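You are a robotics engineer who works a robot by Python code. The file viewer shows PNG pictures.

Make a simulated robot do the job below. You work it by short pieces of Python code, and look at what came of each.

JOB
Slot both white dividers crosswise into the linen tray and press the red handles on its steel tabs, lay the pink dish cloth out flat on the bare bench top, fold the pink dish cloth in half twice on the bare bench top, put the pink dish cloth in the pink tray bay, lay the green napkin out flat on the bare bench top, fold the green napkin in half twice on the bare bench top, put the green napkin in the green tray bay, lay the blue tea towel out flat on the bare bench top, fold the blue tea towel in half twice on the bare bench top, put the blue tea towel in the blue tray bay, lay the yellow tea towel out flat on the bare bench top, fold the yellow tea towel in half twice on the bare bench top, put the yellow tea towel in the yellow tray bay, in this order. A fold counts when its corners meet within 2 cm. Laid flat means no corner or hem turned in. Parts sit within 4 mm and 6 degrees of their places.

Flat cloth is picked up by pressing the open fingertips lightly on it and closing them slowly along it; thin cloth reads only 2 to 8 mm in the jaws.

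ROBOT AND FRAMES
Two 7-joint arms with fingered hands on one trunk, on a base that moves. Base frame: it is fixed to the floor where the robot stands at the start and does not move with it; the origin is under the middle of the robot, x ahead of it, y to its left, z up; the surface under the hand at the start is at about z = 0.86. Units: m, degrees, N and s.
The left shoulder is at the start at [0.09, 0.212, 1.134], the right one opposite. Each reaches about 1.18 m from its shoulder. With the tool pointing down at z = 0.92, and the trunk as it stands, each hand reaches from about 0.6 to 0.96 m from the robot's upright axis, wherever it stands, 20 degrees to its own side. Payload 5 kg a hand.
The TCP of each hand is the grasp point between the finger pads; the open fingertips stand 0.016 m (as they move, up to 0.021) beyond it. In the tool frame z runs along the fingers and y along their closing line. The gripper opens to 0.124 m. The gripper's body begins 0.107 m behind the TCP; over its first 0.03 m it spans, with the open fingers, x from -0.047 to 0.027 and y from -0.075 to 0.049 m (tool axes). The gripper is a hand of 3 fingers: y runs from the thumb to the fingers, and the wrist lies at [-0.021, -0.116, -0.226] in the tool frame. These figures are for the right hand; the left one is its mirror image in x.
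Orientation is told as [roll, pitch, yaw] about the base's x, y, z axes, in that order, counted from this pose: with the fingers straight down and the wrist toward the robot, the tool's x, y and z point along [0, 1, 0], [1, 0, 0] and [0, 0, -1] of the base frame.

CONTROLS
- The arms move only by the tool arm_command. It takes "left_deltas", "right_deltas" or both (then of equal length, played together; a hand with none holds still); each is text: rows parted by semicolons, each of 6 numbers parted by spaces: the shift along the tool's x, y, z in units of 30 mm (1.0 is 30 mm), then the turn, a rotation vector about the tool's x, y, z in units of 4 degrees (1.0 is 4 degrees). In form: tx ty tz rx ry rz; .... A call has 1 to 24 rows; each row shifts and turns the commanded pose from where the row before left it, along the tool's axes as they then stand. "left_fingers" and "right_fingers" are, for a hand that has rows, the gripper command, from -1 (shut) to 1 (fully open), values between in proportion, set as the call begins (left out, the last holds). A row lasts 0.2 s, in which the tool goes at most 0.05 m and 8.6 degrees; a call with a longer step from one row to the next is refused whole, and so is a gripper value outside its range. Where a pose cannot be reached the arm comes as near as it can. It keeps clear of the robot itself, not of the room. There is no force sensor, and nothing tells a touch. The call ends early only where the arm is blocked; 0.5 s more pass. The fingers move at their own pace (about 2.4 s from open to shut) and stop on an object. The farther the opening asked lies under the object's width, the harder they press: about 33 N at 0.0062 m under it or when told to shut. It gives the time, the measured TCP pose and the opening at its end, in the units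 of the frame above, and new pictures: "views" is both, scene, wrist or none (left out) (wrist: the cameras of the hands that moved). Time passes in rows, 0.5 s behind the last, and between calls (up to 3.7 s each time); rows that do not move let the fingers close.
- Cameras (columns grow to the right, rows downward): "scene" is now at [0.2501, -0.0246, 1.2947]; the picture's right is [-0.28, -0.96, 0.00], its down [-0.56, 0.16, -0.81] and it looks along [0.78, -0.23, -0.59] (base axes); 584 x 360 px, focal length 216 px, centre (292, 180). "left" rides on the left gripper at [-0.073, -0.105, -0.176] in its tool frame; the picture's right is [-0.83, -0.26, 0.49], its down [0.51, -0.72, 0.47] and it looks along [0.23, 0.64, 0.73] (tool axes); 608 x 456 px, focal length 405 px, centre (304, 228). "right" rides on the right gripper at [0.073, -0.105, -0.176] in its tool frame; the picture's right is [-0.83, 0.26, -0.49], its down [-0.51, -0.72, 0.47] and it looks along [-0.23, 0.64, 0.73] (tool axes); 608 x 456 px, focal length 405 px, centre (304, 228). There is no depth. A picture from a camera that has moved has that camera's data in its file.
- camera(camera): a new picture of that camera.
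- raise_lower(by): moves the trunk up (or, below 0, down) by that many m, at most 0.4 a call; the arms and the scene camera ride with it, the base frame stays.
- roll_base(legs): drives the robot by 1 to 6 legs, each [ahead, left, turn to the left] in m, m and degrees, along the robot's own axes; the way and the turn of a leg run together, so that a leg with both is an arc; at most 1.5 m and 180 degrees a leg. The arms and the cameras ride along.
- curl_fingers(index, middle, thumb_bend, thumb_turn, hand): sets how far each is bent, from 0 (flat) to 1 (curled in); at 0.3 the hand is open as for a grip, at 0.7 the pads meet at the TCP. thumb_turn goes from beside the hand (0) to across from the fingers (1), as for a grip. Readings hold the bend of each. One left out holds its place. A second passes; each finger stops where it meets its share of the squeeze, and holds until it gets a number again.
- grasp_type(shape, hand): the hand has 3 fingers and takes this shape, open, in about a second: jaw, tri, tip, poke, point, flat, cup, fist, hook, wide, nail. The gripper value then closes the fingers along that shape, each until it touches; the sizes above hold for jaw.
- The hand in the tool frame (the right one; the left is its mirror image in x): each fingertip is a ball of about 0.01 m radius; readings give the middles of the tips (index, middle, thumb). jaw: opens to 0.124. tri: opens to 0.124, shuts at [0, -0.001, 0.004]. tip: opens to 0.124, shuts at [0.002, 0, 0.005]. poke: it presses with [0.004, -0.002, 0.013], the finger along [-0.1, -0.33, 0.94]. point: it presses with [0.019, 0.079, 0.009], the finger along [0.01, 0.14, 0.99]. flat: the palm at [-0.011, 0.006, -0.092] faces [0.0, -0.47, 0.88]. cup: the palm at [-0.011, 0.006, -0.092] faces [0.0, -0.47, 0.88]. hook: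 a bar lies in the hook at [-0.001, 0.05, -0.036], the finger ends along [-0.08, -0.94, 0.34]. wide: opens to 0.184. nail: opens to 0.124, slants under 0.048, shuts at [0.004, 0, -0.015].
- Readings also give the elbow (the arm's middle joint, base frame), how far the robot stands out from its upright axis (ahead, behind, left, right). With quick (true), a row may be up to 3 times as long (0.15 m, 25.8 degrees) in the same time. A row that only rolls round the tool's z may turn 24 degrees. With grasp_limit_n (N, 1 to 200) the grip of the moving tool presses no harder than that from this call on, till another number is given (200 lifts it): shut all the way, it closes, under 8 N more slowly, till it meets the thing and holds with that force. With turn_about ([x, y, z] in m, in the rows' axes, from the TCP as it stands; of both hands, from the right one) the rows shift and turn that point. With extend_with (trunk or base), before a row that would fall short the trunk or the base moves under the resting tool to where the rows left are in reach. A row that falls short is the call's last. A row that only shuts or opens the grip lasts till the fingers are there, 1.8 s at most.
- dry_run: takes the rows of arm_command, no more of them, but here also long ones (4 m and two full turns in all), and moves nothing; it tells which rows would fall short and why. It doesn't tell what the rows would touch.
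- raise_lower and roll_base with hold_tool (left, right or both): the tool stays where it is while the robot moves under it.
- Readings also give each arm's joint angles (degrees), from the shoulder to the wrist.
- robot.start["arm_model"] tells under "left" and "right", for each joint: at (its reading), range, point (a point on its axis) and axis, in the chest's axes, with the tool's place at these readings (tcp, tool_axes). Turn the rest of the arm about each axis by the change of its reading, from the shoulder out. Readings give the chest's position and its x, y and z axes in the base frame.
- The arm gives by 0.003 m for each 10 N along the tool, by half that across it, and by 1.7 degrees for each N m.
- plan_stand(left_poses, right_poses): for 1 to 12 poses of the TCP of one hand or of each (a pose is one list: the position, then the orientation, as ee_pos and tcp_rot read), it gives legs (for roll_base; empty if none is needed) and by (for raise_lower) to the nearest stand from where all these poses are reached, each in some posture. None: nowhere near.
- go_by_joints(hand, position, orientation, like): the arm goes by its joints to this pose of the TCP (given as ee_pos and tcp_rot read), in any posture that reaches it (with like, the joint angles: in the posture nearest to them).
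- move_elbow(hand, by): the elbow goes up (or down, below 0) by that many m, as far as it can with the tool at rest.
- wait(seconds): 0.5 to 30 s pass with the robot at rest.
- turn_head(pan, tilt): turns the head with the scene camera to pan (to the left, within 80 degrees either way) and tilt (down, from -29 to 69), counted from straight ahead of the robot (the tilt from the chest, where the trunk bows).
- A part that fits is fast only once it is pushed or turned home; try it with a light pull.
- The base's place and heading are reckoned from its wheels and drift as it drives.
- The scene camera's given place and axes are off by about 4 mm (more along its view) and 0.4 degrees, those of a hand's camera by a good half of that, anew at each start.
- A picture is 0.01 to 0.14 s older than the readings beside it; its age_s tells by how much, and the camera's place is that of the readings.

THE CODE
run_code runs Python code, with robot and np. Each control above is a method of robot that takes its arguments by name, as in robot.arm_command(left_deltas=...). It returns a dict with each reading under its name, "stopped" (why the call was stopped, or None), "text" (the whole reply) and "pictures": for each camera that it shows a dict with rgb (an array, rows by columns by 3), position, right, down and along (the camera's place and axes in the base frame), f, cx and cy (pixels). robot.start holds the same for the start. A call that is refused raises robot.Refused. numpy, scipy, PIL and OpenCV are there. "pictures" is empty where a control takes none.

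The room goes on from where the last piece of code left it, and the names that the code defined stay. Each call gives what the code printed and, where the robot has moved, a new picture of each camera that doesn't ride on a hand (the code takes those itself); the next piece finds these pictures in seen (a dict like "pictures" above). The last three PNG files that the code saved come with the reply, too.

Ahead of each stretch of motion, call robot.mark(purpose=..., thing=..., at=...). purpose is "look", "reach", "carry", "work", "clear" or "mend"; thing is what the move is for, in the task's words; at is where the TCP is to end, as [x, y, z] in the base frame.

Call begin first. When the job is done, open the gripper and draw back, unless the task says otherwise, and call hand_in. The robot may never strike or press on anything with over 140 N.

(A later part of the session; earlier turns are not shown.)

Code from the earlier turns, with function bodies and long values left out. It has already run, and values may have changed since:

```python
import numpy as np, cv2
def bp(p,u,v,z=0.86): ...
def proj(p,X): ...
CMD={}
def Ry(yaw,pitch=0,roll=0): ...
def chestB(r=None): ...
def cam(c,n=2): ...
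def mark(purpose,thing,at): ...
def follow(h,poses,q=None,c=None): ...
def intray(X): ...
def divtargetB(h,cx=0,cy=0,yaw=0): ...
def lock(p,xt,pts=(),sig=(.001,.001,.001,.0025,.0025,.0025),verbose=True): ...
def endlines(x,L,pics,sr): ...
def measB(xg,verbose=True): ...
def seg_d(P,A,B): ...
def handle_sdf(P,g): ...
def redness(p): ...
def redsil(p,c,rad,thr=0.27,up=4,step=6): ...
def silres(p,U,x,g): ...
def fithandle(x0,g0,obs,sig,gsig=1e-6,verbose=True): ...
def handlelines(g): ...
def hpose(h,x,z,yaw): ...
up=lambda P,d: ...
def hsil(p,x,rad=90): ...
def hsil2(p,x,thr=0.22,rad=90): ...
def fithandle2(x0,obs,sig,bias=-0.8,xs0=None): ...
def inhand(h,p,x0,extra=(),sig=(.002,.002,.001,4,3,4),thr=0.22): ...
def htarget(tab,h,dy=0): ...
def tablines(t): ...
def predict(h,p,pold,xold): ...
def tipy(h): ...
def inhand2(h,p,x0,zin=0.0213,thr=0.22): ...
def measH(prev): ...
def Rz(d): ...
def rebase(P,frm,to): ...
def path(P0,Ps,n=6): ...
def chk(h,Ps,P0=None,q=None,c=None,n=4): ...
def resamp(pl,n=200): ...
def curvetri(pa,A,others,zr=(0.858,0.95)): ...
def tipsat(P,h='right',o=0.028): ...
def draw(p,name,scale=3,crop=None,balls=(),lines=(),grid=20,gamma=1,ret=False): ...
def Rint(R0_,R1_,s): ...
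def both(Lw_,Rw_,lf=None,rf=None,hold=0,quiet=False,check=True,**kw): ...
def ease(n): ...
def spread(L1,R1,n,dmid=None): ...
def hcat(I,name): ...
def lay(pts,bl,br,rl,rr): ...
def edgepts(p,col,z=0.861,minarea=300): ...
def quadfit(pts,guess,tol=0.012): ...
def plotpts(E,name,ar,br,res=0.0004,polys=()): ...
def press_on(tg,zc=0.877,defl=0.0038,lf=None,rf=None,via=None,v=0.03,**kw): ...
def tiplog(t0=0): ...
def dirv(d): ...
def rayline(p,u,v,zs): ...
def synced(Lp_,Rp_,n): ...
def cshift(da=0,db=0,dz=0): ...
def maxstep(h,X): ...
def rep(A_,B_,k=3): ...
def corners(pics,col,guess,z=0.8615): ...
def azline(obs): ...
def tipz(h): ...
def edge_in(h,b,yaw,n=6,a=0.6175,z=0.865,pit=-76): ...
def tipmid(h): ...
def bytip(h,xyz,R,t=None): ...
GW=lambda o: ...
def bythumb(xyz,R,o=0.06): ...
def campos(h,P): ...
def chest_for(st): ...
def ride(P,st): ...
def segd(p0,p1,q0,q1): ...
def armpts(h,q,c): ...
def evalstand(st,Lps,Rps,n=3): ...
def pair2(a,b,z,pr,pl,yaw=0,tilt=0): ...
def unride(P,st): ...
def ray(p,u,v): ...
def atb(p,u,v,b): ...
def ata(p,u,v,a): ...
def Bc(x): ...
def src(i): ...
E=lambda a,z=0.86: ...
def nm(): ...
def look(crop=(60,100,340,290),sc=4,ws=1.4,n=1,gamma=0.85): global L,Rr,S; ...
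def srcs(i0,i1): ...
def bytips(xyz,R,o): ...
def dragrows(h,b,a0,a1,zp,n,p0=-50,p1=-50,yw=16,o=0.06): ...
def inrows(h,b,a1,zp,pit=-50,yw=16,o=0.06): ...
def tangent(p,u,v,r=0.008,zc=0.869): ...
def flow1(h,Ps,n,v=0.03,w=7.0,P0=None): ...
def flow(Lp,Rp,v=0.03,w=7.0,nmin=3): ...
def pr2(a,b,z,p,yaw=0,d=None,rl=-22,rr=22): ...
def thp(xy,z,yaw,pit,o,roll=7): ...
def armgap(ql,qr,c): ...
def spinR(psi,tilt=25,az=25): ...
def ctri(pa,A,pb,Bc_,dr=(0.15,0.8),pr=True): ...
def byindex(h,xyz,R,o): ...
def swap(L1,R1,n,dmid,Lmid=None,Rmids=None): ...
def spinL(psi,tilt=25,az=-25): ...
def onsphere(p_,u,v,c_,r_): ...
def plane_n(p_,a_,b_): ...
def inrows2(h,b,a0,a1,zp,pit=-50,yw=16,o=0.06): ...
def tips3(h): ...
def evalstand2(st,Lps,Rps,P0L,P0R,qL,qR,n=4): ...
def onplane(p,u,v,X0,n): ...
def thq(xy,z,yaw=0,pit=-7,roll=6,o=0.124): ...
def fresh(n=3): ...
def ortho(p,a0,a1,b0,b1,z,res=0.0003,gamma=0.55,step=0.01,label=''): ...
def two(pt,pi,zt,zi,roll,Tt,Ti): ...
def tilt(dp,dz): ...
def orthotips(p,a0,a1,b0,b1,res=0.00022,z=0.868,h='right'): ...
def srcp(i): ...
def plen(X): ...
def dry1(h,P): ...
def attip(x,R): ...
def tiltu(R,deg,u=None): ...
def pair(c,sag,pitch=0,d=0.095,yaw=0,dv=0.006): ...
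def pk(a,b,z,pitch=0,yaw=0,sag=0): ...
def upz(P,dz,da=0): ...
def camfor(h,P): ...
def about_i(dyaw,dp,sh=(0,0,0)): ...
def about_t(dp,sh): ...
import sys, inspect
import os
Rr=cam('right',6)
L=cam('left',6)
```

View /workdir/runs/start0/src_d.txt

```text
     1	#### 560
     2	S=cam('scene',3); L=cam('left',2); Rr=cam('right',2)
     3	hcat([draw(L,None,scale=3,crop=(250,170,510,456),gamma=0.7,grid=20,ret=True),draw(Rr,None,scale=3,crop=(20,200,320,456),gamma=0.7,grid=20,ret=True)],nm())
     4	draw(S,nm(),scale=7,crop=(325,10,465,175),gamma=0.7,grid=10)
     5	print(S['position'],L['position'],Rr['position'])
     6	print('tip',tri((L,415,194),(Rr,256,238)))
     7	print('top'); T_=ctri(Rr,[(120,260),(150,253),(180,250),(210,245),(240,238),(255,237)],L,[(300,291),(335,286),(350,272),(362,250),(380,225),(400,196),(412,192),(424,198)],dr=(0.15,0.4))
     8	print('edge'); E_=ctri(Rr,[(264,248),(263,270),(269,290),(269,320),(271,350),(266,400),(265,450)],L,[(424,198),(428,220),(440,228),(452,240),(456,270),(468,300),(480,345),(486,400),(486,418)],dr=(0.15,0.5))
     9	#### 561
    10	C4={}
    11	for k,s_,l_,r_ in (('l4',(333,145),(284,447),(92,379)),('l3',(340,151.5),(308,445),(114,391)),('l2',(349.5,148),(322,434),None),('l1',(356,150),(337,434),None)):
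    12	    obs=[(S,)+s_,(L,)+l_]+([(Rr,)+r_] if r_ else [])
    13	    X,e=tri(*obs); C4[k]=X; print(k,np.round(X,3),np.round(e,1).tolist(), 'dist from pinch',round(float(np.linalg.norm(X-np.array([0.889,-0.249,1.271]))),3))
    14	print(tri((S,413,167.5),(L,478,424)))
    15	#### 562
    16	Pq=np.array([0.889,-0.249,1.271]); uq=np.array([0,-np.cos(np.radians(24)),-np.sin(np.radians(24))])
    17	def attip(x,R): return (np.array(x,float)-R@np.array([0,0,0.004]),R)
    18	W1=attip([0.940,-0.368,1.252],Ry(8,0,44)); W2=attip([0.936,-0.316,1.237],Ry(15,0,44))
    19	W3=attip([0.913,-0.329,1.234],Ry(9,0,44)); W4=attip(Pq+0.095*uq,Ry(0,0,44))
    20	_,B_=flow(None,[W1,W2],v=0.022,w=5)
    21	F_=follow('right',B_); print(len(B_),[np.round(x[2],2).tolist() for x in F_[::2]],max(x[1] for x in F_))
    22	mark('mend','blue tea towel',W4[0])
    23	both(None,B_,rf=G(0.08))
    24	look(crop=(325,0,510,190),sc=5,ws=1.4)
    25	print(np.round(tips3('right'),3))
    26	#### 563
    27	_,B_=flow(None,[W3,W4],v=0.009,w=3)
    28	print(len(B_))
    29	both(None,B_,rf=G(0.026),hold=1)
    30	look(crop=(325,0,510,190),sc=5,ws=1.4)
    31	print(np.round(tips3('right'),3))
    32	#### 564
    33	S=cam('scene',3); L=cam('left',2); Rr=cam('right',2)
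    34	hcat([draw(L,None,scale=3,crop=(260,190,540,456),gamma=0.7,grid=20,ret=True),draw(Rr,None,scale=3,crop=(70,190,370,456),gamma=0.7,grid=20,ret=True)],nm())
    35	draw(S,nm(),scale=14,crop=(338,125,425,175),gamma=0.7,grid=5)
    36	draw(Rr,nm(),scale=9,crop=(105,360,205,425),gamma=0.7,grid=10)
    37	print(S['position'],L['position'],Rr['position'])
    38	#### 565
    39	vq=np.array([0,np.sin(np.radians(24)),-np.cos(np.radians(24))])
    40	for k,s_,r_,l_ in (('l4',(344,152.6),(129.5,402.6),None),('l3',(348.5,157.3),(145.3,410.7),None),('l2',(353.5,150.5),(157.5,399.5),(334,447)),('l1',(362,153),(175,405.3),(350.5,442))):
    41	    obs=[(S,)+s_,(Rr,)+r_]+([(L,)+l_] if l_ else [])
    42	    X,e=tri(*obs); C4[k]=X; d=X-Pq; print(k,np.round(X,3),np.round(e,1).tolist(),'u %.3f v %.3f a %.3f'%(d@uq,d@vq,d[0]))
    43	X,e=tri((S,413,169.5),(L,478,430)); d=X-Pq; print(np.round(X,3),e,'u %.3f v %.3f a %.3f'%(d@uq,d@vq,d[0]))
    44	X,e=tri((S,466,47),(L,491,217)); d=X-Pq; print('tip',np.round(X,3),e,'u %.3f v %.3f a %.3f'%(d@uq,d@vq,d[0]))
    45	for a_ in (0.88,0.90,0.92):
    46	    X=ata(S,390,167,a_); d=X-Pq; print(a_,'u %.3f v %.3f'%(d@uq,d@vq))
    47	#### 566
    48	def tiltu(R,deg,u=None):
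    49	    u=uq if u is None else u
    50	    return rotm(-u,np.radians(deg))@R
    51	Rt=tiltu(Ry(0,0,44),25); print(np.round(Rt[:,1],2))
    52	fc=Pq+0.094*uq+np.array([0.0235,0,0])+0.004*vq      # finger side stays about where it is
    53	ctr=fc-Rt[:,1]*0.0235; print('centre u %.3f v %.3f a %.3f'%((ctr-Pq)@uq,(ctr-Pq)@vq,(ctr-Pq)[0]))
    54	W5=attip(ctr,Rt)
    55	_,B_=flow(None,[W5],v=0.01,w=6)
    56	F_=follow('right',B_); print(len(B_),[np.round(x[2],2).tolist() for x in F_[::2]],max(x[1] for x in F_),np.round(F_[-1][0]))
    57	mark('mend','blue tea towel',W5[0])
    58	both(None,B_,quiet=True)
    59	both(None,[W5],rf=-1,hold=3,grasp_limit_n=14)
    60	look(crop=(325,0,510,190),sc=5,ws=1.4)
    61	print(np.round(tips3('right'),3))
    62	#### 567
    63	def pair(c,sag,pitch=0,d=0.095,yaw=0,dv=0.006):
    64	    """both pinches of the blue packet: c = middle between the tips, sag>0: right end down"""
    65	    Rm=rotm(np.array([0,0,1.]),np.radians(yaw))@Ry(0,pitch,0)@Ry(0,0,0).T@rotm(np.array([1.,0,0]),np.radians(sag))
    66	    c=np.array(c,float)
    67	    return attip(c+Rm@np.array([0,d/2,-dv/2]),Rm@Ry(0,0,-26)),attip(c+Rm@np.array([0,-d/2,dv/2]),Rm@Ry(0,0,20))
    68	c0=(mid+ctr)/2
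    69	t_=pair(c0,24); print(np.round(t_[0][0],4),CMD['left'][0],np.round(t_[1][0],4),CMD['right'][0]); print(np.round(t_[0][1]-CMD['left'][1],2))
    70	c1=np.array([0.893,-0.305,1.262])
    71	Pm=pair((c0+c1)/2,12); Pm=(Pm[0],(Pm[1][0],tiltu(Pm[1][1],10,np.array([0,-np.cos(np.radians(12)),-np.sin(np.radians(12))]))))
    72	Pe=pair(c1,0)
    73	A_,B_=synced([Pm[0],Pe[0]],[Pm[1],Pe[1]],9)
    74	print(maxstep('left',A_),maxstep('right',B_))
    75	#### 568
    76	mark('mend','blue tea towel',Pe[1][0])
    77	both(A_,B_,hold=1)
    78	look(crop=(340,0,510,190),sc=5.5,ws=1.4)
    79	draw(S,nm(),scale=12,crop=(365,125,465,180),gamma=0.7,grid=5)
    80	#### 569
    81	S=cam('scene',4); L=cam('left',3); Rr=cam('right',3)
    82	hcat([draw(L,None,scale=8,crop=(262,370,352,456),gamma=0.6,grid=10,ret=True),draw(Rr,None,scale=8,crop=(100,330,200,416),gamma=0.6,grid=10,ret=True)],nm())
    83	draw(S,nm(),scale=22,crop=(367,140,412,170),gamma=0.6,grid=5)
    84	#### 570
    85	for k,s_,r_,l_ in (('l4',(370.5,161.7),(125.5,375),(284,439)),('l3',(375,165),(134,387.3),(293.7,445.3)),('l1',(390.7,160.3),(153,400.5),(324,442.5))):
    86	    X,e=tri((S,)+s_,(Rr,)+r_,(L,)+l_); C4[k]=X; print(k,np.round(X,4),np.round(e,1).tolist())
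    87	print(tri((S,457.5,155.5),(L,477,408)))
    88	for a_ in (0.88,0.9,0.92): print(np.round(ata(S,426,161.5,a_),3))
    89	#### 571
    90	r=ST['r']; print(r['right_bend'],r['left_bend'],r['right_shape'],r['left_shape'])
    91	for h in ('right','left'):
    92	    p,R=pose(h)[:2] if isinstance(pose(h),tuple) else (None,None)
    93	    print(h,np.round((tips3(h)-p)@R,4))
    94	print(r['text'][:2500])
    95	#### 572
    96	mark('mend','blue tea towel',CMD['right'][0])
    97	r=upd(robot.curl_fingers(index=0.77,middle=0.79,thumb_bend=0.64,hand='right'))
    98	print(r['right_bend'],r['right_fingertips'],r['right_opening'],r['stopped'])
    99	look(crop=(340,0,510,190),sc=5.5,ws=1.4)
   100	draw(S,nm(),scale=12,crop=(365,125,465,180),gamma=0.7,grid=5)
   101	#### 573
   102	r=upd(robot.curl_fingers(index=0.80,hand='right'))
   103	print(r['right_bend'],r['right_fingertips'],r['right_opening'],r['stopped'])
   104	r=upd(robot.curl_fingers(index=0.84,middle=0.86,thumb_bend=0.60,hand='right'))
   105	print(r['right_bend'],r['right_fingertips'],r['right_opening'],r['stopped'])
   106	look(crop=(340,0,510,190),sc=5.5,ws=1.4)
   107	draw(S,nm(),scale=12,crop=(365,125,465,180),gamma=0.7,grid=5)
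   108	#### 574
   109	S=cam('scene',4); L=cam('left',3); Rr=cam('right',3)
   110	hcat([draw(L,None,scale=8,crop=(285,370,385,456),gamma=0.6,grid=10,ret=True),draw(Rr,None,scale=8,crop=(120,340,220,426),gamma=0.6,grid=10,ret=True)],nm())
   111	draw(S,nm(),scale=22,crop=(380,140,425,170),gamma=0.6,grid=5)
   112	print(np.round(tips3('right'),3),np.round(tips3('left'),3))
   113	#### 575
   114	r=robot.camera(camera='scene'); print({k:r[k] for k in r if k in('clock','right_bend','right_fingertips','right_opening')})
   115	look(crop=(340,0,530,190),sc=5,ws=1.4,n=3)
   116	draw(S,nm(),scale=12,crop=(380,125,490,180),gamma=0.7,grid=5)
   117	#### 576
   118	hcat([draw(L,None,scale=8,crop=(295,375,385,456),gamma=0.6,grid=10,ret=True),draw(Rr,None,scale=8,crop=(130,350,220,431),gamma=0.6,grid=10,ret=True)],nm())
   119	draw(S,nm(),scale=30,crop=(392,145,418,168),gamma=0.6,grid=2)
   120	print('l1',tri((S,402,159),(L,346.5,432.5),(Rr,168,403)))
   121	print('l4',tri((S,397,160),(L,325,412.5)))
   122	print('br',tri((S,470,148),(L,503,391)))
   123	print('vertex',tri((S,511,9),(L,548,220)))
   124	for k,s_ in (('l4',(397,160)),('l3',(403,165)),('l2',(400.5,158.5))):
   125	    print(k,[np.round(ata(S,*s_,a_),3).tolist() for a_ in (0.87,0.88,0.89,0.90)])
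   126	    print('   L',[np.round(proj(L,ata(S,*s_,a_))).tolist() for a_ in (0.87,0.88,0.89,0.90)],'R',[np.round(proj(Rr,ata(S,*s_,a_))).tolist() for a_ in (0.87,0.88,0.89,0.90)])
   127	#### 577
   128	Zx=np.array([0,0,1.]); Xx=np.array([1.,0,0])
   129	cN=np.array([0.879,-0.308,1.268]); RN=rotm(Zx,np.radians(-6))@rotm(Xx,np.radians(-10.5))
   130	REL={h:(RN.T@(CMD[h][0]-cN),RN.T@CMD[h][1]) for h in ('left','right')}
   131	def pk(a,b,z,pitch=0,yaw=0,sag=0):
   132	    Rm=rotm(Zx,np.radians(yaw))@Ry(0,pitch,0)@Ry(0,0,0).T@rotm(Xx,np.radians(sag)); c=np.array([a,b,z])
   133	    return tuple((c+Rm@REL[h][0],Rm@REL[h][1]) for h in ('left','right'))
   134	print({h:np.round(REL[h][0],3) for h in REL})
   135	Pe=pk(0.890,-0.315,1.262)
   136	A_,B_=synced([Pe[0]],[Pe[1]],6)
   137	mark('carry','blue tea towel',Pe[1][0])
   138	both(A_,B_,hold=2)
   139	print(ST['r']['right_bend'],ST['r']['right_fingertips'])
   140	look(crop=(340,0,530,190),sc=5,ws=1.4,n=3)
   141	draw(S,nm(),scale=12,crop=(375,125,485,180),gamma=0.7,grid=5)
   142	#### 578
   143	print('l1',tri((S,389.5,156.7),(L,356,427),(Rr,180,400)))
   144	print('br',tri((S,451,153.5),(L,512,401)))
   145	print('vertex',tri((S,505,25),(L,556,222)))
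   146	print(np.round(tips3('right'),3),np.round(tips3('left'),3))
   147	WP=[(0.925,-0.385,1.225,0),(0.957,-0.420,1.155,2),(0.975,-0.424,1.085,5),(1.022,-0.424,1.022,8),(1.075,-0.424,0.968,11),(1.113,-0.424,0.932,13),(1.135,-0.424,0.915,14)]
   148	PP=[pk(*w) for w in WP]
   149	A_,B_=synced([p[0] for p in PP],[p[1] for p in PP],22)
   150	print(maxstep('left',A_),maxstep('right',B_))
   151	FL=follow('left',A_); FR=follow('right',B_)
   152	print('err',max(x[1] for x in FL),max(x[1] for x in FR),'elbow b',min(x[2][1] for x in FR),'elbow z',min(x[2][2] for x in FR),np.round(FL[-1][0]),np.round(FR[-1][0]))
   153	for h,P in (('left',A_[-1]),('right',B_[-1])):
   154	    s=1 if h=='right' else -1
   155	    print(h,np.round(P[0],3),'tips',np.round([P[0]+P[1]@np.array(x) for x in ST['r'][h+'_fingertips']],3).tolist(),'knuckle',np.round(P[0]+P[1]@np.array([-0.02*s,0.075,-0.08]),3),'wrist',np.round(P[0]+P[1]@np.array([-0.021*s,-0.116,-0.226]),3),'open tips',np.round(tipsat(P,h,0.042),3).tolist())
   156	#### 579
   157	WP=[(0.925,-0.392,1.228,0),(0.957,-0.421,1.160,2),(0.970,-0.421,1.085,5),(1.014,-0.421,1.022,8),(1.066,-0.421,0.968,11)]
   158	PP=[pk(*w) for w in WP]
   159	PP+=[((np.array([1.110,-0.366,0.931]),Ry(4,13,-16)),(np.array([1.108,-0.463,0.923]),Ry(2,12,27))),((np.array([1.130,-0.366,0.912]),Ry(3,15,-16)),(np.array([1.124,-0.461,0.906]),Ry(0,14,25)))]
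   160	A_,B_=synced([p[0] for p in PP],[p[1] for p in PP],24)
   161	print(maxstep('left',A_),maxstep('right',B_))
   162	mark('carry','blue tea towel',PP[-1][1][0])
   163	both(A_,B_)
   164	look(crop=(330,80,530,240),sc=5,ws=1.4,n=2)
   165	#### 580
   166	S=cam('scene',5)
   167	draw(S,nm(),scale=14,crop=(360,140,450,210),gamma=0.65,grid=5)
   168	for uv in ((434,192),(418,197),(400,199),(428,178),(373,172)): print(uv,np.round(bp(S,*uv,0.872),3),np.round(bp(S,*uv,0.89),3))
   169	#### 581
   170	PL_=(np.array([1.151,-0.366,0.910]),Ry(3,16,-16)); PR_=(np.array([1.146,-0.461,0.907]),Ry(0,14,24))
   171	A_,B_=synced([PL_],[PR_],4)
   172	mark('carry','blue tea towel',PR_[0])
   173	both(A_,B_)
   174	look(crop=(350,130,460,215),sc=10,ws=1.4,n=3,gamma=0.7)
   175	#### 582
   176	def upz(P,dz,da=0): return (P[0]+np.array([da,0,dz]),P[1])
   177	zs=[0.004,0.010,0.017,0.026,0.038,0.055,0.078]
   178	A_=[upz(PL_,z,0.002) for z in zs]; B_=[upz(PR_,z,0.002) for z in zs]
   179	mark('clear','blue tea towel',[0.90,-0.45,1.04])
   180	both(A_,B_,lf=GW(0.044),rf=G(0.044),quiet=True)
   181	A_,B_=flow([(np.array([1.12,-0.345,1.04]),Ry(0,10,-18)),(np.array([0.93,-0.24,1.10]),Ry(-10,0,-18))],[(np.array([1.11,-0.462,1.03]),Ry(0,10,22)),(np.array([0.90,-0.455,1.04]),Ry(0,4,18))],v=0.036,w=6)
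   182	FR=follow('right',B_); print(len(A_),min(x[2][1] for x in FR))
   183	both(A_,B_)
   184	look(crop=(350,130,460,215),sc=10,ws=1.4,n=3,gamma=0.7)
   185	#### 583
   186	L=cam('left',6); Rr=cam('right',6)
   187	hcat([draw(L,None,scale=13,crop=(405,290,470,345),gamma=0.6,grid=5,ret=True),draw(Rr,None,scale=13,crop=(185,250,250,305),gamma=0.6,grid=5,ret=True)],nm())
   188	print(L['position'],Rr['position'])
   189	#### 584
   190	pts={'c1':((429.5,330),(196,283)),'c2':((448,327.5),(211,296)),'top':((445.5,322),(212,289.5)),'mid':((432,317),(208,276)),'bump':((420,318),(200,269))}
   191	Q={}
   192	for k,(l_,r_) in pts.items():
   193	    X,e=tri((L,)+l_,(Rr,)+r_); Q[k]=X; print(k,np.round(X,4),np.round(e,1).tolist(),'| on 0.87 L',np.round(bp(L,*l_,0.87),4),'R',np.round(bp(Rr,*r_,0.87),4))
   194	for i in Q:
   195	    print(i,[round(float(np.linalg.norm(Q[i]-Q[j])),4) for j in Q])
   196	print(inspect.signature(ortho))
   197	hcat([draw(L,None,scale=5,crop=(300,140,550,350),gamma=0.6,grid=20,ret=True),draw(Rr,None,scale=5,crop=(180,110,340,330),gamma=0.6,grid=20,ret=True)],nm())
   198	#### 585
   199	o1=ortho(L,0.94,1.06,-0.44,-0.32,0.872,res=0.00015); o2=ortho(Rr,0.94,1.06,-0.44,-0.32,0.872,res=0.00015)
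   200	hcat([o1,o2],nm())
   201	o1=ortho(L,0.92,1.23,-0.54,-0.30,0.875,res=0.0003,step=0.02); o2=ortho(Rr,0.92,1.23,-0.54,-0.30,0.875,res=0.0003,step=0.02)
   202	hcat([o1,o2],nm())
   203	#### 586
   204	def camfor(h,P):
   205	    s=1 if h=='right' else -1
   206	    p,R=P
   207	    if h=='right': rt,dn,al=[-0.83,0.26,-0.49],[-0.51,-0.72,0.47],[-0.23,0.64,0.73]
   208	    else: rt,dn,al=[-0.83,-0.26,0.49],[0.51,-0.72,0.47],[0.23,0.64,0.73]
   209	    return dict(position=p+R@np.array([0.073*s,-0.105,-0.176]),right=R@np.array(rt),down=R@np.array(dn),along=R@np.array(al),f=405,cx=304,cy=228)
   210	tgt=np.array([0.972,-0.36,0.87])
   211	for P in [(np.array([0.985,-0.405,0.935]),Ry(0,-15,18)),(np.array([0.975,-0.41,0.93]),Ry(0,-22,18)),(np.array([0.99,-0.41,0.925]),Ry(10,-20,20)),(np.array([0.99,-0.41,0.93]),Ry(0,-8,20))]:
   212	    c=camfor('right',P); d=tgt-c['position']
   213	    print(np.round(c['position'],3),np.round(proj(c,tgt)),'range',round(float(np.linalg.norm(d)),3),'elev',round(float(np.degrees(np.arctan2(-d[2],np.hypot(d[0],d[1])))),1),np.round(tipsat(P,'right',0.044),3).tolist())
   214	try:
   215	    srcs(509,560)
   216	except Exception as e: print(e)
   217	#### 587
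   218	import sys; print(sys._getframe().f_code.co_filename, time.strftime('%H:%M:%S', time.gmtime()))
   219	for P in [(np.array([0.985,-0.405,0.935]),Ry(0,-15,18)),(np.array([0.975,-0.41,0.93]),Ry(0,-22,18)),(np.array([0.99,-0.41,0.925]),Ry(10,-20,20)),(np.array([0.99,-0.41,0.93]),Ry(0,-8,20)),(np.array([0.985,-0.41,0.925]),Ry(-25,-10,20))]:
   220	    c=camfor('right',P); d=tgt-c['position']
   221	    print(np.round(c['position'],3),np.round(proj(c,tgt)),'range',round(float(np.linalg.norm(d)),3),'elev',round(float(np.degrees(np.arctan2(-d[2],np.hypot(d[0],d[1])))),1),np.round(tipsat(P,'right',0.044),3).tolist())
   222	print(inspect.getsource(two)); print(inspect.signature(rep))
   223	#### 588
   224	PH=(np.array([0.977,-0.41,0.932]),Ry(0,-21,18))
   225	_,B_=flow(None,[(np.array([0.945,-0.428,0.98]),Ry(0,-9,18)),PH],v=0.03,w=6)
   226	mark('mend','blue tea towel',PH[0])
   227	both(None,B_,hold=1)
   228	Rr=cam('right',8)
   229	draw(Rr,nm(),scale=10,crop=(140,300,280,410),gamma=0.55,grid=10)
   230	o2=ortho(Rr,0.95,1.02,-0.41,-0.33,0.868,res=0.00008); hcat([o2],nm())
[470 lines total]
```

View /workdir/runs/start0/src_d.txt

```text
   230	o2=ortho(Rr,0.95,1.02,-0.41,-0.33,0.868,res=0.00008); hcat([o2],nm())
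   231	draw(Rr,nm(),scale=2.4,gamma=0.7,grid=40)
   232	#### 589
   233	R_old=[p for p in PICS if p is not Rr and np.linalg.norm(p['position']-np.array([0.8093,-0.4358,1.235]))<0.002][-1] if isinstance(PICS,list) and isinstance(PICS[-1],dict) else None
   234	print(type(PICS),type(PICS[-1]) if isinstance(PICS,list) else None, R_old is not None)
   235	L=cam('left',6)
   236	for k,l_,ro_,r_ in (('c1',(429.5,330),(196,283),(185,365.7)),('c2',(448,327.5),(211,296),(210.3,386))):
   237	    if R_old is not None: print(k,tri((R_old,)+ro_,(Rr,)+r_), tri((L,)+l_,(R_old,)+ro_,(Rr,)+r_))
   238	draw(Rr,nm(),scale=12,crop=(360,360,460,440),gamma=0.5,grid=10)
   239	draw(L,nm(),scale=8,crop=(400,200,560,350),gamma=0.5,grid=10)
   240	#### 590
   241	Rq=Ry(-15,3,0); Pp=(np.array([1.033,-0.3835,0.8835]),Rq)
   242	A_,B_=flow([(np.array([0.875,-0.135,1.085]),Ry(-28,0,-18))],[(np.array([1.012,-0.402,0.94]),Ry(-7,-9,9)),upz(Pp,0.022)],v=0.022,w=5)
   243	print(len(A_),[round(float(np.linalg.norm(campos('right',y)-x[0])),3) for x,y in zip(A_,B_)])
   244	FR=follow('right',B_); print(min(x[2][1] for x in FR),max(x[1] for x in FR))
   245	mark('mend','blue tea towel',Pp[0])
   246	both(A_,B_,rf=G(0.040),grasp_limit_n=12)
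   247	print(np.round(tips3('right'),4))
   248	look(crop=(350,110,480,215),sc=8,ws=1.4,n=2,gamma=0.7)
   249	#### 591
   250	Rr=cam('right',8)
   251	draw(Rr,nm(),scale=9,crop=(190,340,310,456),gamma=0.5,grid=10)
   252	o2=ortho(Rr,0.955,1.22,-0.40,-0.315,0.870,res=0.00022,step=0.02); hcat([o2],nm())
   253	#### 592
   254	Rq=Ry(-15,-2,0); p0=np.array([1.0305,-0.385,0.8850])
   255	B_=[(p0+[0,0,0.012],Ry(-15,0,0)),(p0+[0,0,0.004],Rq),(p0,Rq),(p0,Rq)]
   256	both(None,B_,quiet=True); print(np.round(tips3('right'),4).tolist(),np.round((pose('right')[0]-CMD['right'][0])*1000,1))
   257	dq=Rq[:,1]*np.array([1,1,0])
   258	B_=[(p0+dq*s+[0,0,dz],Rq) for s,dz in [(0.002,0),(0.004,0),(0.006,0),(0.007,0.001),(0.007,0.002),(0.007,0.003),(0.007,0.003)]]
   259	both(None,B_,rf=-1,grasp_limit_n=12,quiet=True); print(np.round(tips3('right'),4).tolist(),ST['r']['right_opening'],ST['r']['right_bend'])
   260	p1=CMD['right'][0]
   261	B_=[(p1+dq*s+[0,0,dz],Ry(-15,pt,0)) for s,dz,pt in [(0.001,0.006,0),(0.003,0.016,3),(0.005,0.026,6),(0.006,0.032,8)]]
   262	both(None,B_,hold=1)
   263	look(crop=(350,110,480,215),sc=8,ws=1.4,n=2,gamma=0.7)
   264	draw(Rr,nm(),scale=6,crop=(170,270,370,456),gamma=0.55,grid=10)
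   265	#### 593
   266	L=cam('left',6); Rr=cam('right',6); S=cam('scene',6)
   267	draw(L,nm(),scale=8,crop=(330,120,480,240),gamma=0.55,grid=10)
   268	draw(S,nm(),scale=16,crop=(372,160,440,205),gamma=0.55,grid=5)
   269	hcat([ortho(Rr,0.95,1.10,-0.52,-0.32,0.868,res=0.00016)],nm())
   270	print(np.round(bp(Rr,198,429,0.869),4),np.round(bp(Rr,228,450,0.867),4))
   271	#### 594
   272	p1,R1=CMD['right']
   273	B_=[(p1+np.array([0.005,-0.008,0.021])*s,Ry(-15,8+4*s,0)) for s in (0.25,0.7,1)]
   274	mark('mend','blue tea towel',B_[-1][0])
   275	both(None,B_,hold=1)
   276	L=cam('left',4); Rr=cam('right',4); S=cam('scene',4)
   277	draw(Rr,nm(),scale=6,crop=(170,270,400,456),gamma=0.55,grid=10)
   278	hcat([draw(L,None,scale=6,crop=(330,110,480,230),gamma=0.55,grid=10,ret=True),draw(S,None,scale=12,crop=(372,145,440,205),gamma=0.55,grid=5,ret=True)],nm())
   279	#### 595
   280	pe=np.array([1.053,-0.394,0.899])
   281	B_=[(np.array([1.050,-0.396,0.930]),Ry(-13,10,0)),(np.array([1.052,-0.395,0.913]),Ry(-10,6,0)),(pe+[0,0,0.003],Ry(-7,2,0)),(pe,Ry(-6,0,0))]
   282	mark('mend','blue tea towel',pe)
   283	both(None,B_,quiet=True)
   284	Rs=Ry(0,-11,10); PT=bythumb([0.9885,-0.3575,0.897],Rs,0.07)
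   285	B_=[(pe+[0,0,0.003],Ry(-6,0,0)),(pe+[0,0,0.009],Ry(-6,-1,1)),(pe+[-0.001,0.001,0.018],Ry(-5,-2,2)),(pe+[-0.005,0.006,0.026],Ry(-4,-4,4)),(pe+[-0.012,0.017,0.026],Ry(-2,-7,7)),(PT[0]+[0.003,-0.004,0.007],Ry(0,-10,9)),PT]
   286	both(None,B_,rf=G(0.07),hold=1)
   287	print(np.round(tips3('right'),4).tolist())
   288	Rr=cam('right',5); L=cam('left',3)
   289	draw(Rr,nm(),scale=4,crop=(130,230,430,456),gamma=0.55,grid=20)
   290	hcat([orthotips(Rr,0.95,1.10,-0.46,-0.32,res=0.00016),draw(L,None,scale=6,crop=(330,110,480,230),gamma=0.55,grid=10,ret=True)],nm())
   291	#### 596
   292	p,R=CMD['right']; th=tips3('right')[2]; d=np.array([0.9830,-0.3555,0.8772])-th; print(d)
   293	mark('mend','blue tea towel',p+d)
   294	B_=[(p+d*[0.7,0.7,0.35],R),(p+d*[1,1,0.75],R),(p+d,R),(p+d,R)]
   295	both(None,B_,quiet=True); print(np.round(tips3('right'),4).tolist(),np.round((pose('right')[0]-CMD['right'][0])*1000,1))
   296	Ra=cam('right',3)
   297	p,R=CMD['right']; st_=np.array([-0.009,-0.0095,0])
   298	B_=[(p+st_*s,R) for s in (0.2,0.55,0.9,1)]
   299	both(None,B_,quiet=True); print(np.round(tips3('right'),4).tolist(),np.round((pose('right')[0]-CMD['right'][0])*1000,1))
   300	Rb=cam('right',3)
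   301	hcat([draw(Ra,None,scale=5,crop=(200,330,360,456),gamma=0.55,grid=20,ret=True),draw(Rb,None,scale=5,crop=(200,330,360,456),gamma=0.55,grid=20,ret=True)],nm())
   302	S=cam('scene',5); draw(S,nm(),scale=14,crop=(372,155,445,210),gamma=0.55,grid=5)
   303	#### 597
   304	p,R=CMD['right']
   305	Pn=(np.array([0.992,-0.392,0.912]),Ry(14,-4,12))
   306	B_=[(p+[0,0,0.006],R),(p+[-0.001,-0.002,0.016],R),(p+[-0.008,-0.009,0.023],Ry(4,-9,11)),(p+[-0.017,-0.016,0.026],Ry(9,-6,12)),(Pn[0]+[0.004,0.002,0],Ry(13,-4,12)),Pn]
   307	mark('mend','blue tea towel',Pn[0])
   308	both(None,B_,rf=G(0.024),hold=1)
   309	print(np.round(tips3('right'),4).tolist(),ST['r']['right_bend'])
   310	Rr=cam('right',6); L=cam('left',3)
   311	draw(Rr,nm(),scale=5,crop=(150,250,400,456),gamma=0.55,grid=20)
   312	hcat([orthotips(Rr,0.95,1.08,-0.44,-0.32,res=0.00014),draw(L,None,scale=6,crop=(330,110,480,230),gamma=0.55,grid=10,ret=True)],nm())
   313	#### 598
   314	r=upd(robot.curl_fingers(middle=0.78,hand='right')); F=np.array(r['right_fingertips']); Ti,Tt=F[0],F[2]; D=np.linalg.norm(Ti-Tt); print(F,D)
   315	pt=np.array([0.9645,-0.3812]); ang=np.radians(27.5); pi_=pt+D*np.array([np.cos(ang),np.sin(ang)]); print(pi_)
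   316	P=two(pt,pi_,0.8765,0.8778,10,Tt,Ti); off=pose('right')[0]-CMD['right'][0]; off[2]=0; P=(P[0]-off,P[1]); print(np.round(P[0],4),np.round(R2rpy(P[1]),1))
   317	mark('mend','blue tea towel',P[0])
   318	B_=[(P[0]+[0.002,-0.004,0.024],Rint(CMD['right'][1],P[1],0.5)),(P[0]+[0,0,0.013],P[1]),(P[0]+[0,0,0.008],P[1])]
   319	both(None,B_,quiet=True); T=tips3('right'); print(np.round(T,4).tolist())
   320	d=np.r_[pt-T[2][:2],0]; print(d); P=(P[0]+d,P[1])
   321	both(None,[(P[0]+[0,0,0.003],P[1]),P,P],quiet=True); T=tips3('right'); print(np.round(T,4).tolist(),np.round((pose('right')[0]-CMD['right'][0])*1000,1),ST['r']['right_bend'])
   322	Ra=cam('right',4); S=cam('scene',5)
   323	hcat([draw(Ra,None,scale=5,crop=(200,250,380,420),gamma=0.55,grid=20,ret=True),draw(S,None,scale=14,crop=(372,155,435,210),gamma=0.55,grid=5,ret=True)],nm())
   324	#### 599
   325	p,R=CMD['right']; e=R2rpy(R); ip=p+R@Ti
   326	def about_i(dyaw,dp,sh=(0,0,0)):
   327	    R2=Ry(e[2]+dyaw,e[1]+dp,e[0]); return (ip+np.array(sh)-R2@Ti,R2)
   328	B_=[about_i(0,-1.2),about_i(0,-2.2),about_i(-2,-2.2),about_i(-7,-2.2,(0.0005,0,0)),about_i(-13,-2.2,(0.001,0,0)),about_i(-18,-2.2,(0.0015,0,0)),about_i(-20,-2.2,(0.002,0,0))]
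   329	both(None,B_,quiet=True); T=tips3('right'); print(np.round(T,4).tolist(),np.round((pose('right')[0]-CMD['right'][0])*1000,1),ST['r']['right_bend'])
   330	Ra=cam('right',4); S=cam('scene',5)
   331	hcat([draw(Ra,None,scale=5,crop=(200,250,380,420),gamma=0.55,grid=20,ret=True),draw(S,None,scale=14,crop=(372,155,435,210),gamma=0.55,grid=5,ret=True)],nm())
   332	hcat([orthotips(Ra,0.94,1.05,-0.42,-0.32,res=0.00014)],nm())
   333	#### 600
   334	p,R=CMD['right']; e=R2rpy(R)
   335	Pn=(np.array([0.993,-0.396,0.922]),Ry(-4,-5,10))
	< truncated lines 336-363 >
   364	both(None,[(P[0]+[0,0,0.003],P[1]),P,P],quiet=True); T=tips3('right'); print(np.round(T,4).tolist(),np.round((pose('right')[0]-CMD['right'][0])*1000,1))
   365	p,R=CMD['right']; e=R2rpy(R); ip=p+R@Ti
   366	B_=[about_i(-2,-0.5),about_i(-7,-0.5,(0.0005,0,0)),about_i(-13,-0.5,(0.001,0,0)),about_i(-19,-0.5,(0.002,0,0)),about_i(-22,-0.5,(0.0025,0,0))]
   367	both(None,B_,quiet=True); T=tips3('right'); print(np.round(T,4).tolist(),np.round((pose('right')[0]-CMD['right'][0])*1000,1))
   368	Ra=cam('right',3)
   369	p,R=CMD['right']
   370	Pn=(np.array([0.992,-0.412,0.925]),Ry(-6,-6,10))
   371	B_=[(p+[0,0,0.006],R),(p+[0,-0.001,0.016],R),(p+[0.001,-0.014,0.031],Ry(-5,-4,10)),(Pn[0]+[-0.001,0.010,-0.003],Pn[1]),Pn]
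   372	both(None,B_,hold=1,quiet=True)
   373	Rr=cam('right',6); L=cam('left',3)
   374	hcat([draw(Ra,None,scale=4,crop=(220,250,380,420),gamma=0.55,grid=20,ret=True),draw(Rr,None,scale=4,crop=(130,220,380,440),gamma=0.55,grid=20,ret=True)],nm())
   375	hcat([orthotips(Rr,0.95,1.08,-0.44,-0.32,res=0.00014),draw(L,None,scale=6,crop=(330,110,480,230),gamma=0.55,grid=10,ret=True)],nm())
   376	#### 603
   377	L=cam('left',6); S=cam('scene',6)
   378	hcat([draw(Rr,None,scale=6,crop=(190,215,350,390),gamma=0.55,grid=10,ret=True),draw(L,None,scale=10,crop=(360,135,460,215),gamma=0.55,grid=10,ret=True)],nm())
   379	draw(S,nm(),scale=16,crop=(372,155,440,205),gamma=0.55,grid=5)
   380	print('cross',tri((Rr,250,307),(L,405,180)))
   381	print('notch',tri((Rr,255,273),(L,395,169.5)))
   382	print('overhang',tri((Rr,235,279),(L,388,172)))
   383	print('top',tri((Rr,262,343),(L,420,183.5)))
   384	#### 604
   385	F=np.array(ST['r']['right_fingertips']); Ti,Tt=F[0],F[2]; D=np.linalg.norm(Ti-Tt)
   386	pt=np.array([1.0085,-0.3825]); ang=np.radians(2); pi_=pt+D*np.array([np.cos(ang),np.sin(ang)])
   387	P=two(pt,pi_,0.8985,0.8955,2,Tt,Ti); P=(P[0]-np.array([0.0012,0.0014,-0.001]),P[1]); print(np.round(P[0],4),np.round(R2rpy(P[1]),1))
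   388	mark('mend','blue tea towel',P[0])
   389	R0_=CMD['right'][1]
   390	B_=[(np.array([1.006,-0.404,0.928]),Rint(R0_,P[1],0.3)),(P[0]+[-0.007,-0.007,0.026],Rint(R0_,P[1],0.7)),(P[0]+[0,-0.001,0.015],P[1]),(P[0]+[0,0,0.004],P[1]),P,P]
   391	both(None,B_,quiet=True); print(np.round(tips3('right'),4).tolist())
   392	r=upd(robot.curl_fingers(index=0.80,hand='right')); print(r['right_bend'],np.round(tips3('right'),4).tolist())
   393	Ra=cam('right',3)
   394	p,R=CMD['right']
   395	B_=[(p+np.array(x),R) for x in ([-0.001,0,0.005],[-0.005,0.002,0.011],[-0.012,0.005,0.013],[-0.018,0.007,0.012],[-0.020,0.008,0.011])]
   396	both(None,B_,hold=1,quiet=True); print(ST['r']['right_bend'],np.round(tips3('right'),4).tolist())
   397	Rr=cam('right',5); L=cam('left',4); S=cam('scene',5)
   398	hcat([draw(Ra,None,scale=3.5,crop=(170,220,400,456),gamma=0.55,grid=20,ret=True),draw(Rr,None,scale=3.5,crop=(170,60,400,456),gamma=0.55,grid=20,ret=True)],nm())
   399	hcat([draw(S,None,scale=12,crop=(355,145,440,205),gamma=0.55,grid=5,ret=True),draw(L,None,scale=5,crop=(280,110,480,230),gamma=0.55,grid=10,ret=True)],nm())
   400	#### 605
   401	p,R=CMD['right']
   402	Rq=Ry(-6,11,-1); p0=np.array([1.0285,-0.3865,0.8975])
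   403	B_=[(p+[0.002,-0.001,0.006],Rint(R,Rq,0.2)),(p+[0.008,-0.003,0.011],Rint(R,Rq,0.5)),(p+[0.015,-0.006,0.011],Rint(R,Rq,0.8)),(p0+[0,0,0.02],Rq),(p0+[0,0,0.010],Rq),(p0+[0,0,0.002],Rq),(p0,Rq)]
   404	mark('mend','blue tea towel',p0)
   405	both(None,B_,rf=G(0.036),quiet=True); print(np.round(tips3('right'),4).tolist(),ST['r']['right_bend'])
   406	B_=[(p0+np.array(x),Rq) for x in ([-0.001,0,0],[-0.003,0,0],[-0.005,0,0.0005],[-0.006,0,0.001],[-0.006,0,0.001],[-0.006,0,0.001])]
   407	both(None,B_,rf=-1,grasp_limit_n=10,quiet=True); print(np.round(tips3('right'),4).tolist(),ST['r']['right_bend'])
   408	Ra=cam('right',3)
   409	p,R=CMD['right']
   410	B_=[(p+np.array(x),R) for x in ([-0.001,0,0.005],[-0.004,0.002,0.011],[-0.009,0.004,0.014],[-0.013,0.006,0.014])]
   411	both(None,B_,hold=1,quiet=True); print(ST['r']['right_bend'],np.round(tips3('right'),4).tolist())
   412	Rr=cam('right',5); L=cam('left',4); S=cam('scene',5)
   413	hcat([draw(Ra,None,scale=2.5,crop=(170,60,400,456),gamma=0.55,grid=20,ret=True),draw(Rr,None,scale=2.5,crop=(170,60,400,456),gamma=0.55,grid=20,ret=True)],nm())
   414	hcat([draw(S,None,scale=12,crop=(355,145,440,205),gamma=0.55,grid=5,ret=True),draw(L,None,scale=4,crop=(280,110,480,230),gamma=0.55,grid=10,ret=True)],nm())
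   415	#### 606
   416	hcat([orthotips(Ra,0.94,1.06,-0.46,-0.33,res=0.00016),orthotips(Rr,0.94,1.06,-0.46,-0.33,res=0.00016)],nm())
   417	hcat([ortho(Ra,1.0,1.23,-0.50,-0.31,0.872,res=0.00025,step=0.02),ortho(Rr,1.0,1.23,-0.50,-0.31,0.872,res=0.00025,step=0.02)],nm())
   418	print(np.round(bp(Ra,212,405.5,0.869),4),np.round(bp(Ra,241.5,425,0.868),4),np.round(bp(Rr,211,394.5,0.869),4))
   419	#### 607
   420	p,R=CMD['right']
   421	B_=[(p+np.array(x),R) for x in ([0.004,-0.001,-0.002],[0.010,-0.002,-0.007],[0.014,-0.003,-0.010])]
   422	mark('mend','blue tea towel',B_[-1][0])
   423	both(None,B_,quiet=True)
   424	p,R=CMD['right']; Rs=Ry(-22,0,2)
   425	B_=[(p+[0,0,0.003],R),(p+[0.001,0,0.010],Rint(R,Rs,0.1)),(p+[0.003,-0.003,0.018],Rint(R,Rs,0.35)),(p+[0.005,-0.008,0.024],Rint(R,Rs,0.65)),(p+[0.006,-0.013,0.026],Rint(R,Rs,0.9)),(p+[0.006,-0.016,0.026],Rs)]
   426	both(None,B_,rf=G(0.05),hold=1,quiet=True); print(ST['r']['right_bend'],np.round(tips3('right'),4).tolist(),ST['r']['clock'])
   427	Rr=cam('right',6); L=cam('left',5); S=cam('scene',5)
   428	hcat([draw(Rr,None,scale=5,crop=(170,250,380,456),gamma=0.55,grid=10,ret=True),draw(L,None,scale=7,crop=(350,130,470,230),gamma=0.55,grid=10,ret=True)],nm())
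   429	hcat([orthotips(Rr,0.94,1.08,-0.46,-0.33,res=0.00016),draw(S,None,scale=14,crop=(372,155,440,205),gamma=0.55,grid=5,ret=True)],nm())
   430	#### 608
   431	r=upd(robot.curl_fingers(index=0.41,middle=0.42,thumb_bend=0.67,hand='right')); F=np.array(r['right_fingertips']); print(F)
   432	Tt=F[2]; Tf=(F[0]+F[1])/2; D=np.linalg.norm(Tf-Tt)
   433	pt=np.array([0.9965,-0.3835]); ang=np.radians(-24); pf=pt+D*np.array([np.cos(ang),np.sin(ang)])
   434	P=two(pt,pf,0.8800,0.8800,-1,Tt,Tf); P=(P[0]-np.array([0.001,0.0015,0]),P[1]); print(np.round(P[0],4),np.round(R2rpy(P[1]),1),pf)
   435	mark('mend','blue tea towel',P[0])
   436	R0_=CMD['right'][1]
   437	B_=[(P[0]+[0.008,-0.004,0.036],Rint(R0_,P[1],0.4)),(P[0]+[0,0,0.026],Rint(R0_,P[1],0.8)),(P[0]+[-0.002,0.001,0.014],P[1]),(P[0]+[-0.001,0,0.005],P[1]),P,P]
   438	both(None,B_,quiet=True); print(np.round(tips3('right'),4).tolist(),np.round((pose('right')[0]-CMD['right'][0])*1000,1))
   439	Ra=cam('right',3)
   440	r=upd(robot.curl_fingers(thumb_bend=0.46,hand='right')); print(r['right_bend'],np.round(tips3('right'),4).tolist(),np.round((pose('right')[0]-CMD['right'][0])*1000,1))
   441	Rr=cam('right',5); L=cam('left',4); S=cam('scene',5)
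   442	hcat([draw(Ra,None,scale=4,crop=(190,230,380,456),gamma=0.55,grid=20,ret=True),draw(Rr,None,scale=4,crop=(190,230,380,456),gamma=0.55,grid=20,ret=True)],nm())
   443	hcat([orthotips(Rr,0.94,1.08,-0.46,-0.33,res=0.00016),draw(S,None,scale=14,crop=(372,155,440,205),gamma=0.55,grid=5,ret=True)],nm())
   444	#### 609
   445	r=upd(robot.wait(seconds=0.5)) if False else None
   446	p,R=CMD['right']; e=R2rpy(R); Tt=np.array([0.002,-0.047,0.0035]); th=p+R@Tt
   447	def about_t(dp,sh):
   448	    R2=Ry(e[2],e[1]+dp,e[0]-0.8); return (th+np.array(sh)-R2@Tt,R2)
   449	bk=np.array([0.024,-0.008,0])
   450	B_=[about_t(0.9,[0,0,0]),about_t(1.6,bk*0.08),about_t(1.6,bk*0.3),about_t(1.6,bk*0.6),about_t(1.6,bk*0.88),about_t(1.6,bk)]
   451	mark('mend','blue tea towel',B_[-1][0])
   452	both(None,B_,quiet=True); r=ST['r']; print(r['right_bend'],r['right_fingertips'],np.round(tips3('right'),4).tolist(),np.round((pose('right')[0]-CMD['right'][0])*1000,1))
   453	Rr=cam('right',5); S=cam('scene',5)
   454	hcat([draw(Rr,None,scale=2.6,crop=(150,40,420,456),gamma=0.55,grid=20,ret=True),draw(S,None,scale=11,crop=(355,145,445,205),gamma=0.55,grid=5,ret=True)],nm())
   455	#### 610
   456	r=upd(robot.curl_fingers(thumb_bend=0.29,hand='right')); print(r['right_bend'],r['right_fingertips'],np.round(tips3('right'),4).tolist(),np.round((pose('right')[0]-CMD['right'][0])*1000,1))
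   457	r=upd(robot.wait(seconds=0.5)); print(r['right_bend'],r['right_fingertips'],np.round(tips3('right'),4).tolist(),np.round((pose('right')[0]-CMD['right'][0])*1000,1))
   458	Rr=cam('right',5); S=cam('scene',5); L=cam('left',4)
   459	hcat([draw(Rr,None,scale=2.6,crop=(150,40,420,456),gamma=0.55,grid=20,ret=True),draw(S,None,scale=11,crop=(355,145,445,205),gamma=0.55,grid=5,ret=True)],nm())
   460	draw(L,nm(),scale=7,crop=(340,120,500,240),gamma=0.55,grid=10)
   461	#### 611
   462	p,R=CMD['right']
   463	Pn=(np.array([0.972,-0.412,0.945]),Ry(-6,-8,12))
   464	B_=[(p+[0,0,0.008],R),(p+[-0.002,-0.001,0.024],R),(p+[-0.012,-0.005,0.045],Rint(R,Pn[1],0.3)),(p+[-0.032,-0.011,0.058],Rint(R,Pn[1],0.65)),(Pn[0]+[0.008,0.002,0],Rint(R,Pn[1],0.92)),Pn]
   465	mark('mend','blue tea towel',Pn[0])
   466	both(None,B_[:2],quiet=True); both(None,B_[2:],rf=G(0.04),hold=3,quiet=True)
   467	Rr=cam('right',6); S=cam('scene',5); L=cam('left',4)
   468	hcat([draw(Rr,None,scale=4,crop=(130,200,400,456),gamma=0.55,grid=20,ret=True),draw(L,None,scale=5,crop=(340,120,500,250),gamma=0.55,grid=10,ret=True)],nm())
   469	hcat([ortho(Rr,0.91,1.06,-0.46,-0.31,0.869,res=0.00016),ortho(Rr,0.91,1.22,-0.53,-0.31,0.872,res=0.00033,step=0.02)],nm())
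[470 lines total]
```

```python
for k,uv,z in [('ridge0',(232,300),0.884),('ridge1',(250,311),0.882),('ridge2',(268,338),0.878),('notch',(225,305),0.882),('bump',(201,337),0.873),('top',(208,378),0.873),('hemfar',(197,298),0.876),('c1',(165,409),0.868)]:
    print(k,np.round(bp(Rr,*uv,z),4))
PLp=(np.array([1.003,-0.387,0.885]),Ry(-15,-2,0))
Lp=[(np.array([0.945,-0.29,1.075]),Ry(-22,-1,-8)),(np.array([0.995,-0.378,1.01]),Ry(-16,-2,-1)),upz(PLp,0.035)]
for PRw in [(np.array([0.99,-0.555,1.04]),Ry(0,-5,35)),(np.array([0.99,-0.56,1.06]),Ry(-10,-10,30)),(np.array([1.0,-0.55,1.07]),Ry(-15,-15,35))]:
    Rp=[(np.array([0.985,-0.47,1.0]),Ry(-5,-7,22)),PRw]
    A_,B_=flow(Lp,Rp,v=0.028,w=6)
    FR=follow('right',B_); FL=follow('left',A_)
    print(len(A_),'elb',np.round(min(x[2][1] for x in FR),3),'err',round(max(x[1] for x in FR),4),round(max(x[1] for x in FL),4),'wrist',np.round(PRw[0]+PRw[1]@np.array([-0.021,-0.116,-0.226]),3),'cams',min(round(float(np.linalg.norm(campos('left',x)-campos('right',y))),3) for x,y in zip(A_+[PLp],B_+[PRw])),'armgap',round(min(armgap(x[0],y[0],chestB()) for x,y in zip(FL,FR)),3),np.round(campos('right',PRw),3),np.round(proj(camfor('right',PRw),PLp[0])))
print(np.round(campos('left',PLp),3),np.round(tipsat(PLp,'left',0.036),4).tolist())
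for P in [(np.array([0.92,-0.42,1.50]),Ry(-25,-35,0)),(np.array([0.90,-0.40,1.52]),Ry(-30,-35,0)),(np.array([0.90,-0.40,1.50]),Ry(-30,-25,-5))]:
    o_=follow('left',path(PLp,[(np.array([0.98,-0.41,1.15]),Ry(-18,-10,0)),P],8),FL[-1][0]); print(round(max(x[1] for x in o_),4),np.round(o_[-1][0]),np.round(o_[-1][2],2),np.round(ride(P,(-0.02,0.42,0))[0],3))
```

```text
ridge0 [ 1.0054 -0.374   0.884 ]
ridge1 [ 1.0027 -0.3878  0.882 ]
ridge2 [ 0.9895 -0.4044  0.878 ]
notch [ 1.0014 -0.3706  0.882 ]
bump [ 0.9793 -0.3626  0.873 ]
top [ 0.955  -0.3746  0.873 ]
hemfar [ 1.0041 -0.3516  0.876 ]
c1 [ 0.9337 -0.3569  0.868 ]
17 elb -0.662 err 0.0002 0.0002 wrist [ 0.859 -0.702  1.202] cams 0.119 armgap 0.138 [ 0.869 -0.596  1.216] [139. 367.]
17 elb -0.668 err 0.0002 0.0002 wrist [ 0.823 -0.664  1.222] cams 0.105 armgap 0.145 [ 0.852 -0.561  1.228] [ 90. 414.]
17 elb -0.671 err 0.0002 0.0002 wrist [ 0.81  -0.651  1.207] cams 0.102 armgap 0.141 [ 0.845 -0.551  1.223] [ 99. 480.]
[ 0.877 -0.429  1.057] [[1.0281, -0.402, 0.881], [1.0343, -0.3788, 0.881], [0.9751, -0.3795, 0.881]]
0.0001 [165.  -2. -81.  71.  64. -75.  65.] [0.71 0.11 1.46] [0.713 0.096 1.5  ]
0.0001 [165.   2. -78.  75.  66. -74.  62.] [0.72 0.14 1.47] [0.69  0.113 1.52 ]
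0.0001 [163.   1. -75.  70.  75. -76.  57.] [0.73 0.13 1.45] [0.69  0.113 1.5  ]
at 1270 s; pictures: none, as the robot has not moved
```

```python
PLp=(np.array([1.003,-0.380,0.885]),Ry(-6,-2,0))
PRw=(np.array([1.0,-0.565,1.05]),Ry(0,-5,35))
n=19
A_=flow1('left',[(np.array([0.935,-0.27,1.078]),Ry(-20,-1,-9)),(np.array([0.995,-0.372,1.015]),Ry(-9,-2,-1)),upz(PLp,0.028)],n-3,0.028,6); A_=[CMD['left']]*3+A_
B_=flow1('right',[(np.array([0.985,-0.47,1.0]),Ry(-4,-7,22)),PRw],10,0.028,6); B_=B_+[B_[-1]]*(n-10)
FR=follow('right',B_); FL=follow('left',A_)
print(maxstep('left',A_),maxstep('right',B_),'elb',min(x[2][1] for x in FR),'cams',min(round(float(np.linalg.norm(campos('left',x)-campos('right',y))),3) for x,y in zip(A_,B_)),'armgap',round(min(armgap(x[0],y[0],chestB()) for x,y in zip(FL,FR)),3))
print([np.round(x[0],3).tolist() for x in A_[8:]])
mark('mend','blue tea towel',PLp[0])
r=both(A_,B_,lf=GW(0.036),hold=1)
print(np.round(tips3('left'),4).tolist())
Rr=cam('right',3); L=cam('left',3)
T_=[np.r_[x[:2],0.881] for x in tips3('left')]
hcat([draw(L,None,scale=3,crop=(200,200,500,456),gamma=0.55,grid=20,ret=True,balls=T_),draw(Rr,None,scale=3,crop=(0,200,300,456),gamma=0.55,grid=20,ret=True,balls=T_)],nm())
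```

```text
(np.float64(0.033), np.float64(3.1)) (np.float64(0.023), np.float64(3.1)) elb -0.6620692630006685 cams 0.183 armgap 0.194
[[0.928, -0.256, 1.081], [0.942, -0.284, 1.075], [0.958, -0.311, 1.066], [0.972, -0.336, 1.053], [0.985, -0.357, 1.037], [0.994, -0.371, 1.017], [1.0, -0.379, 0.994], [1.002, -0.382, 0.97], [1.003, -0.382, 0.948], [1.003, -0.381, 0.928], [1.003, -0.38, 0.913]]
t 1274.4 stopped: None base [ 0.251   0.0215 -9.6   ] chest z 1.1508
  left [ 1.001  -0.3781  0.9131] [-0.  -2.1 -6. ] open 0.0352 elb [0.83 0.09 1.2 ] q [ 132   -1 -102   79   61  -78   91] err [-2.   1.9  0.1]
  right [ 1.0004 -0.5647  1.0472] [35.2 -5.  -0.4] open 0.0377 elb [ 0.45 -0.65  1.08] q [102  65 -49  77 109 -66   6] err [ 0.4  0.3 -2.8]
[[1.0288, -0.3897, 0.9095], [1.0309, -0.3666, 0.9088], [0.9719, -0.3753, 0.9081]]
at 1274 s; pictures: scene, p7.png
```

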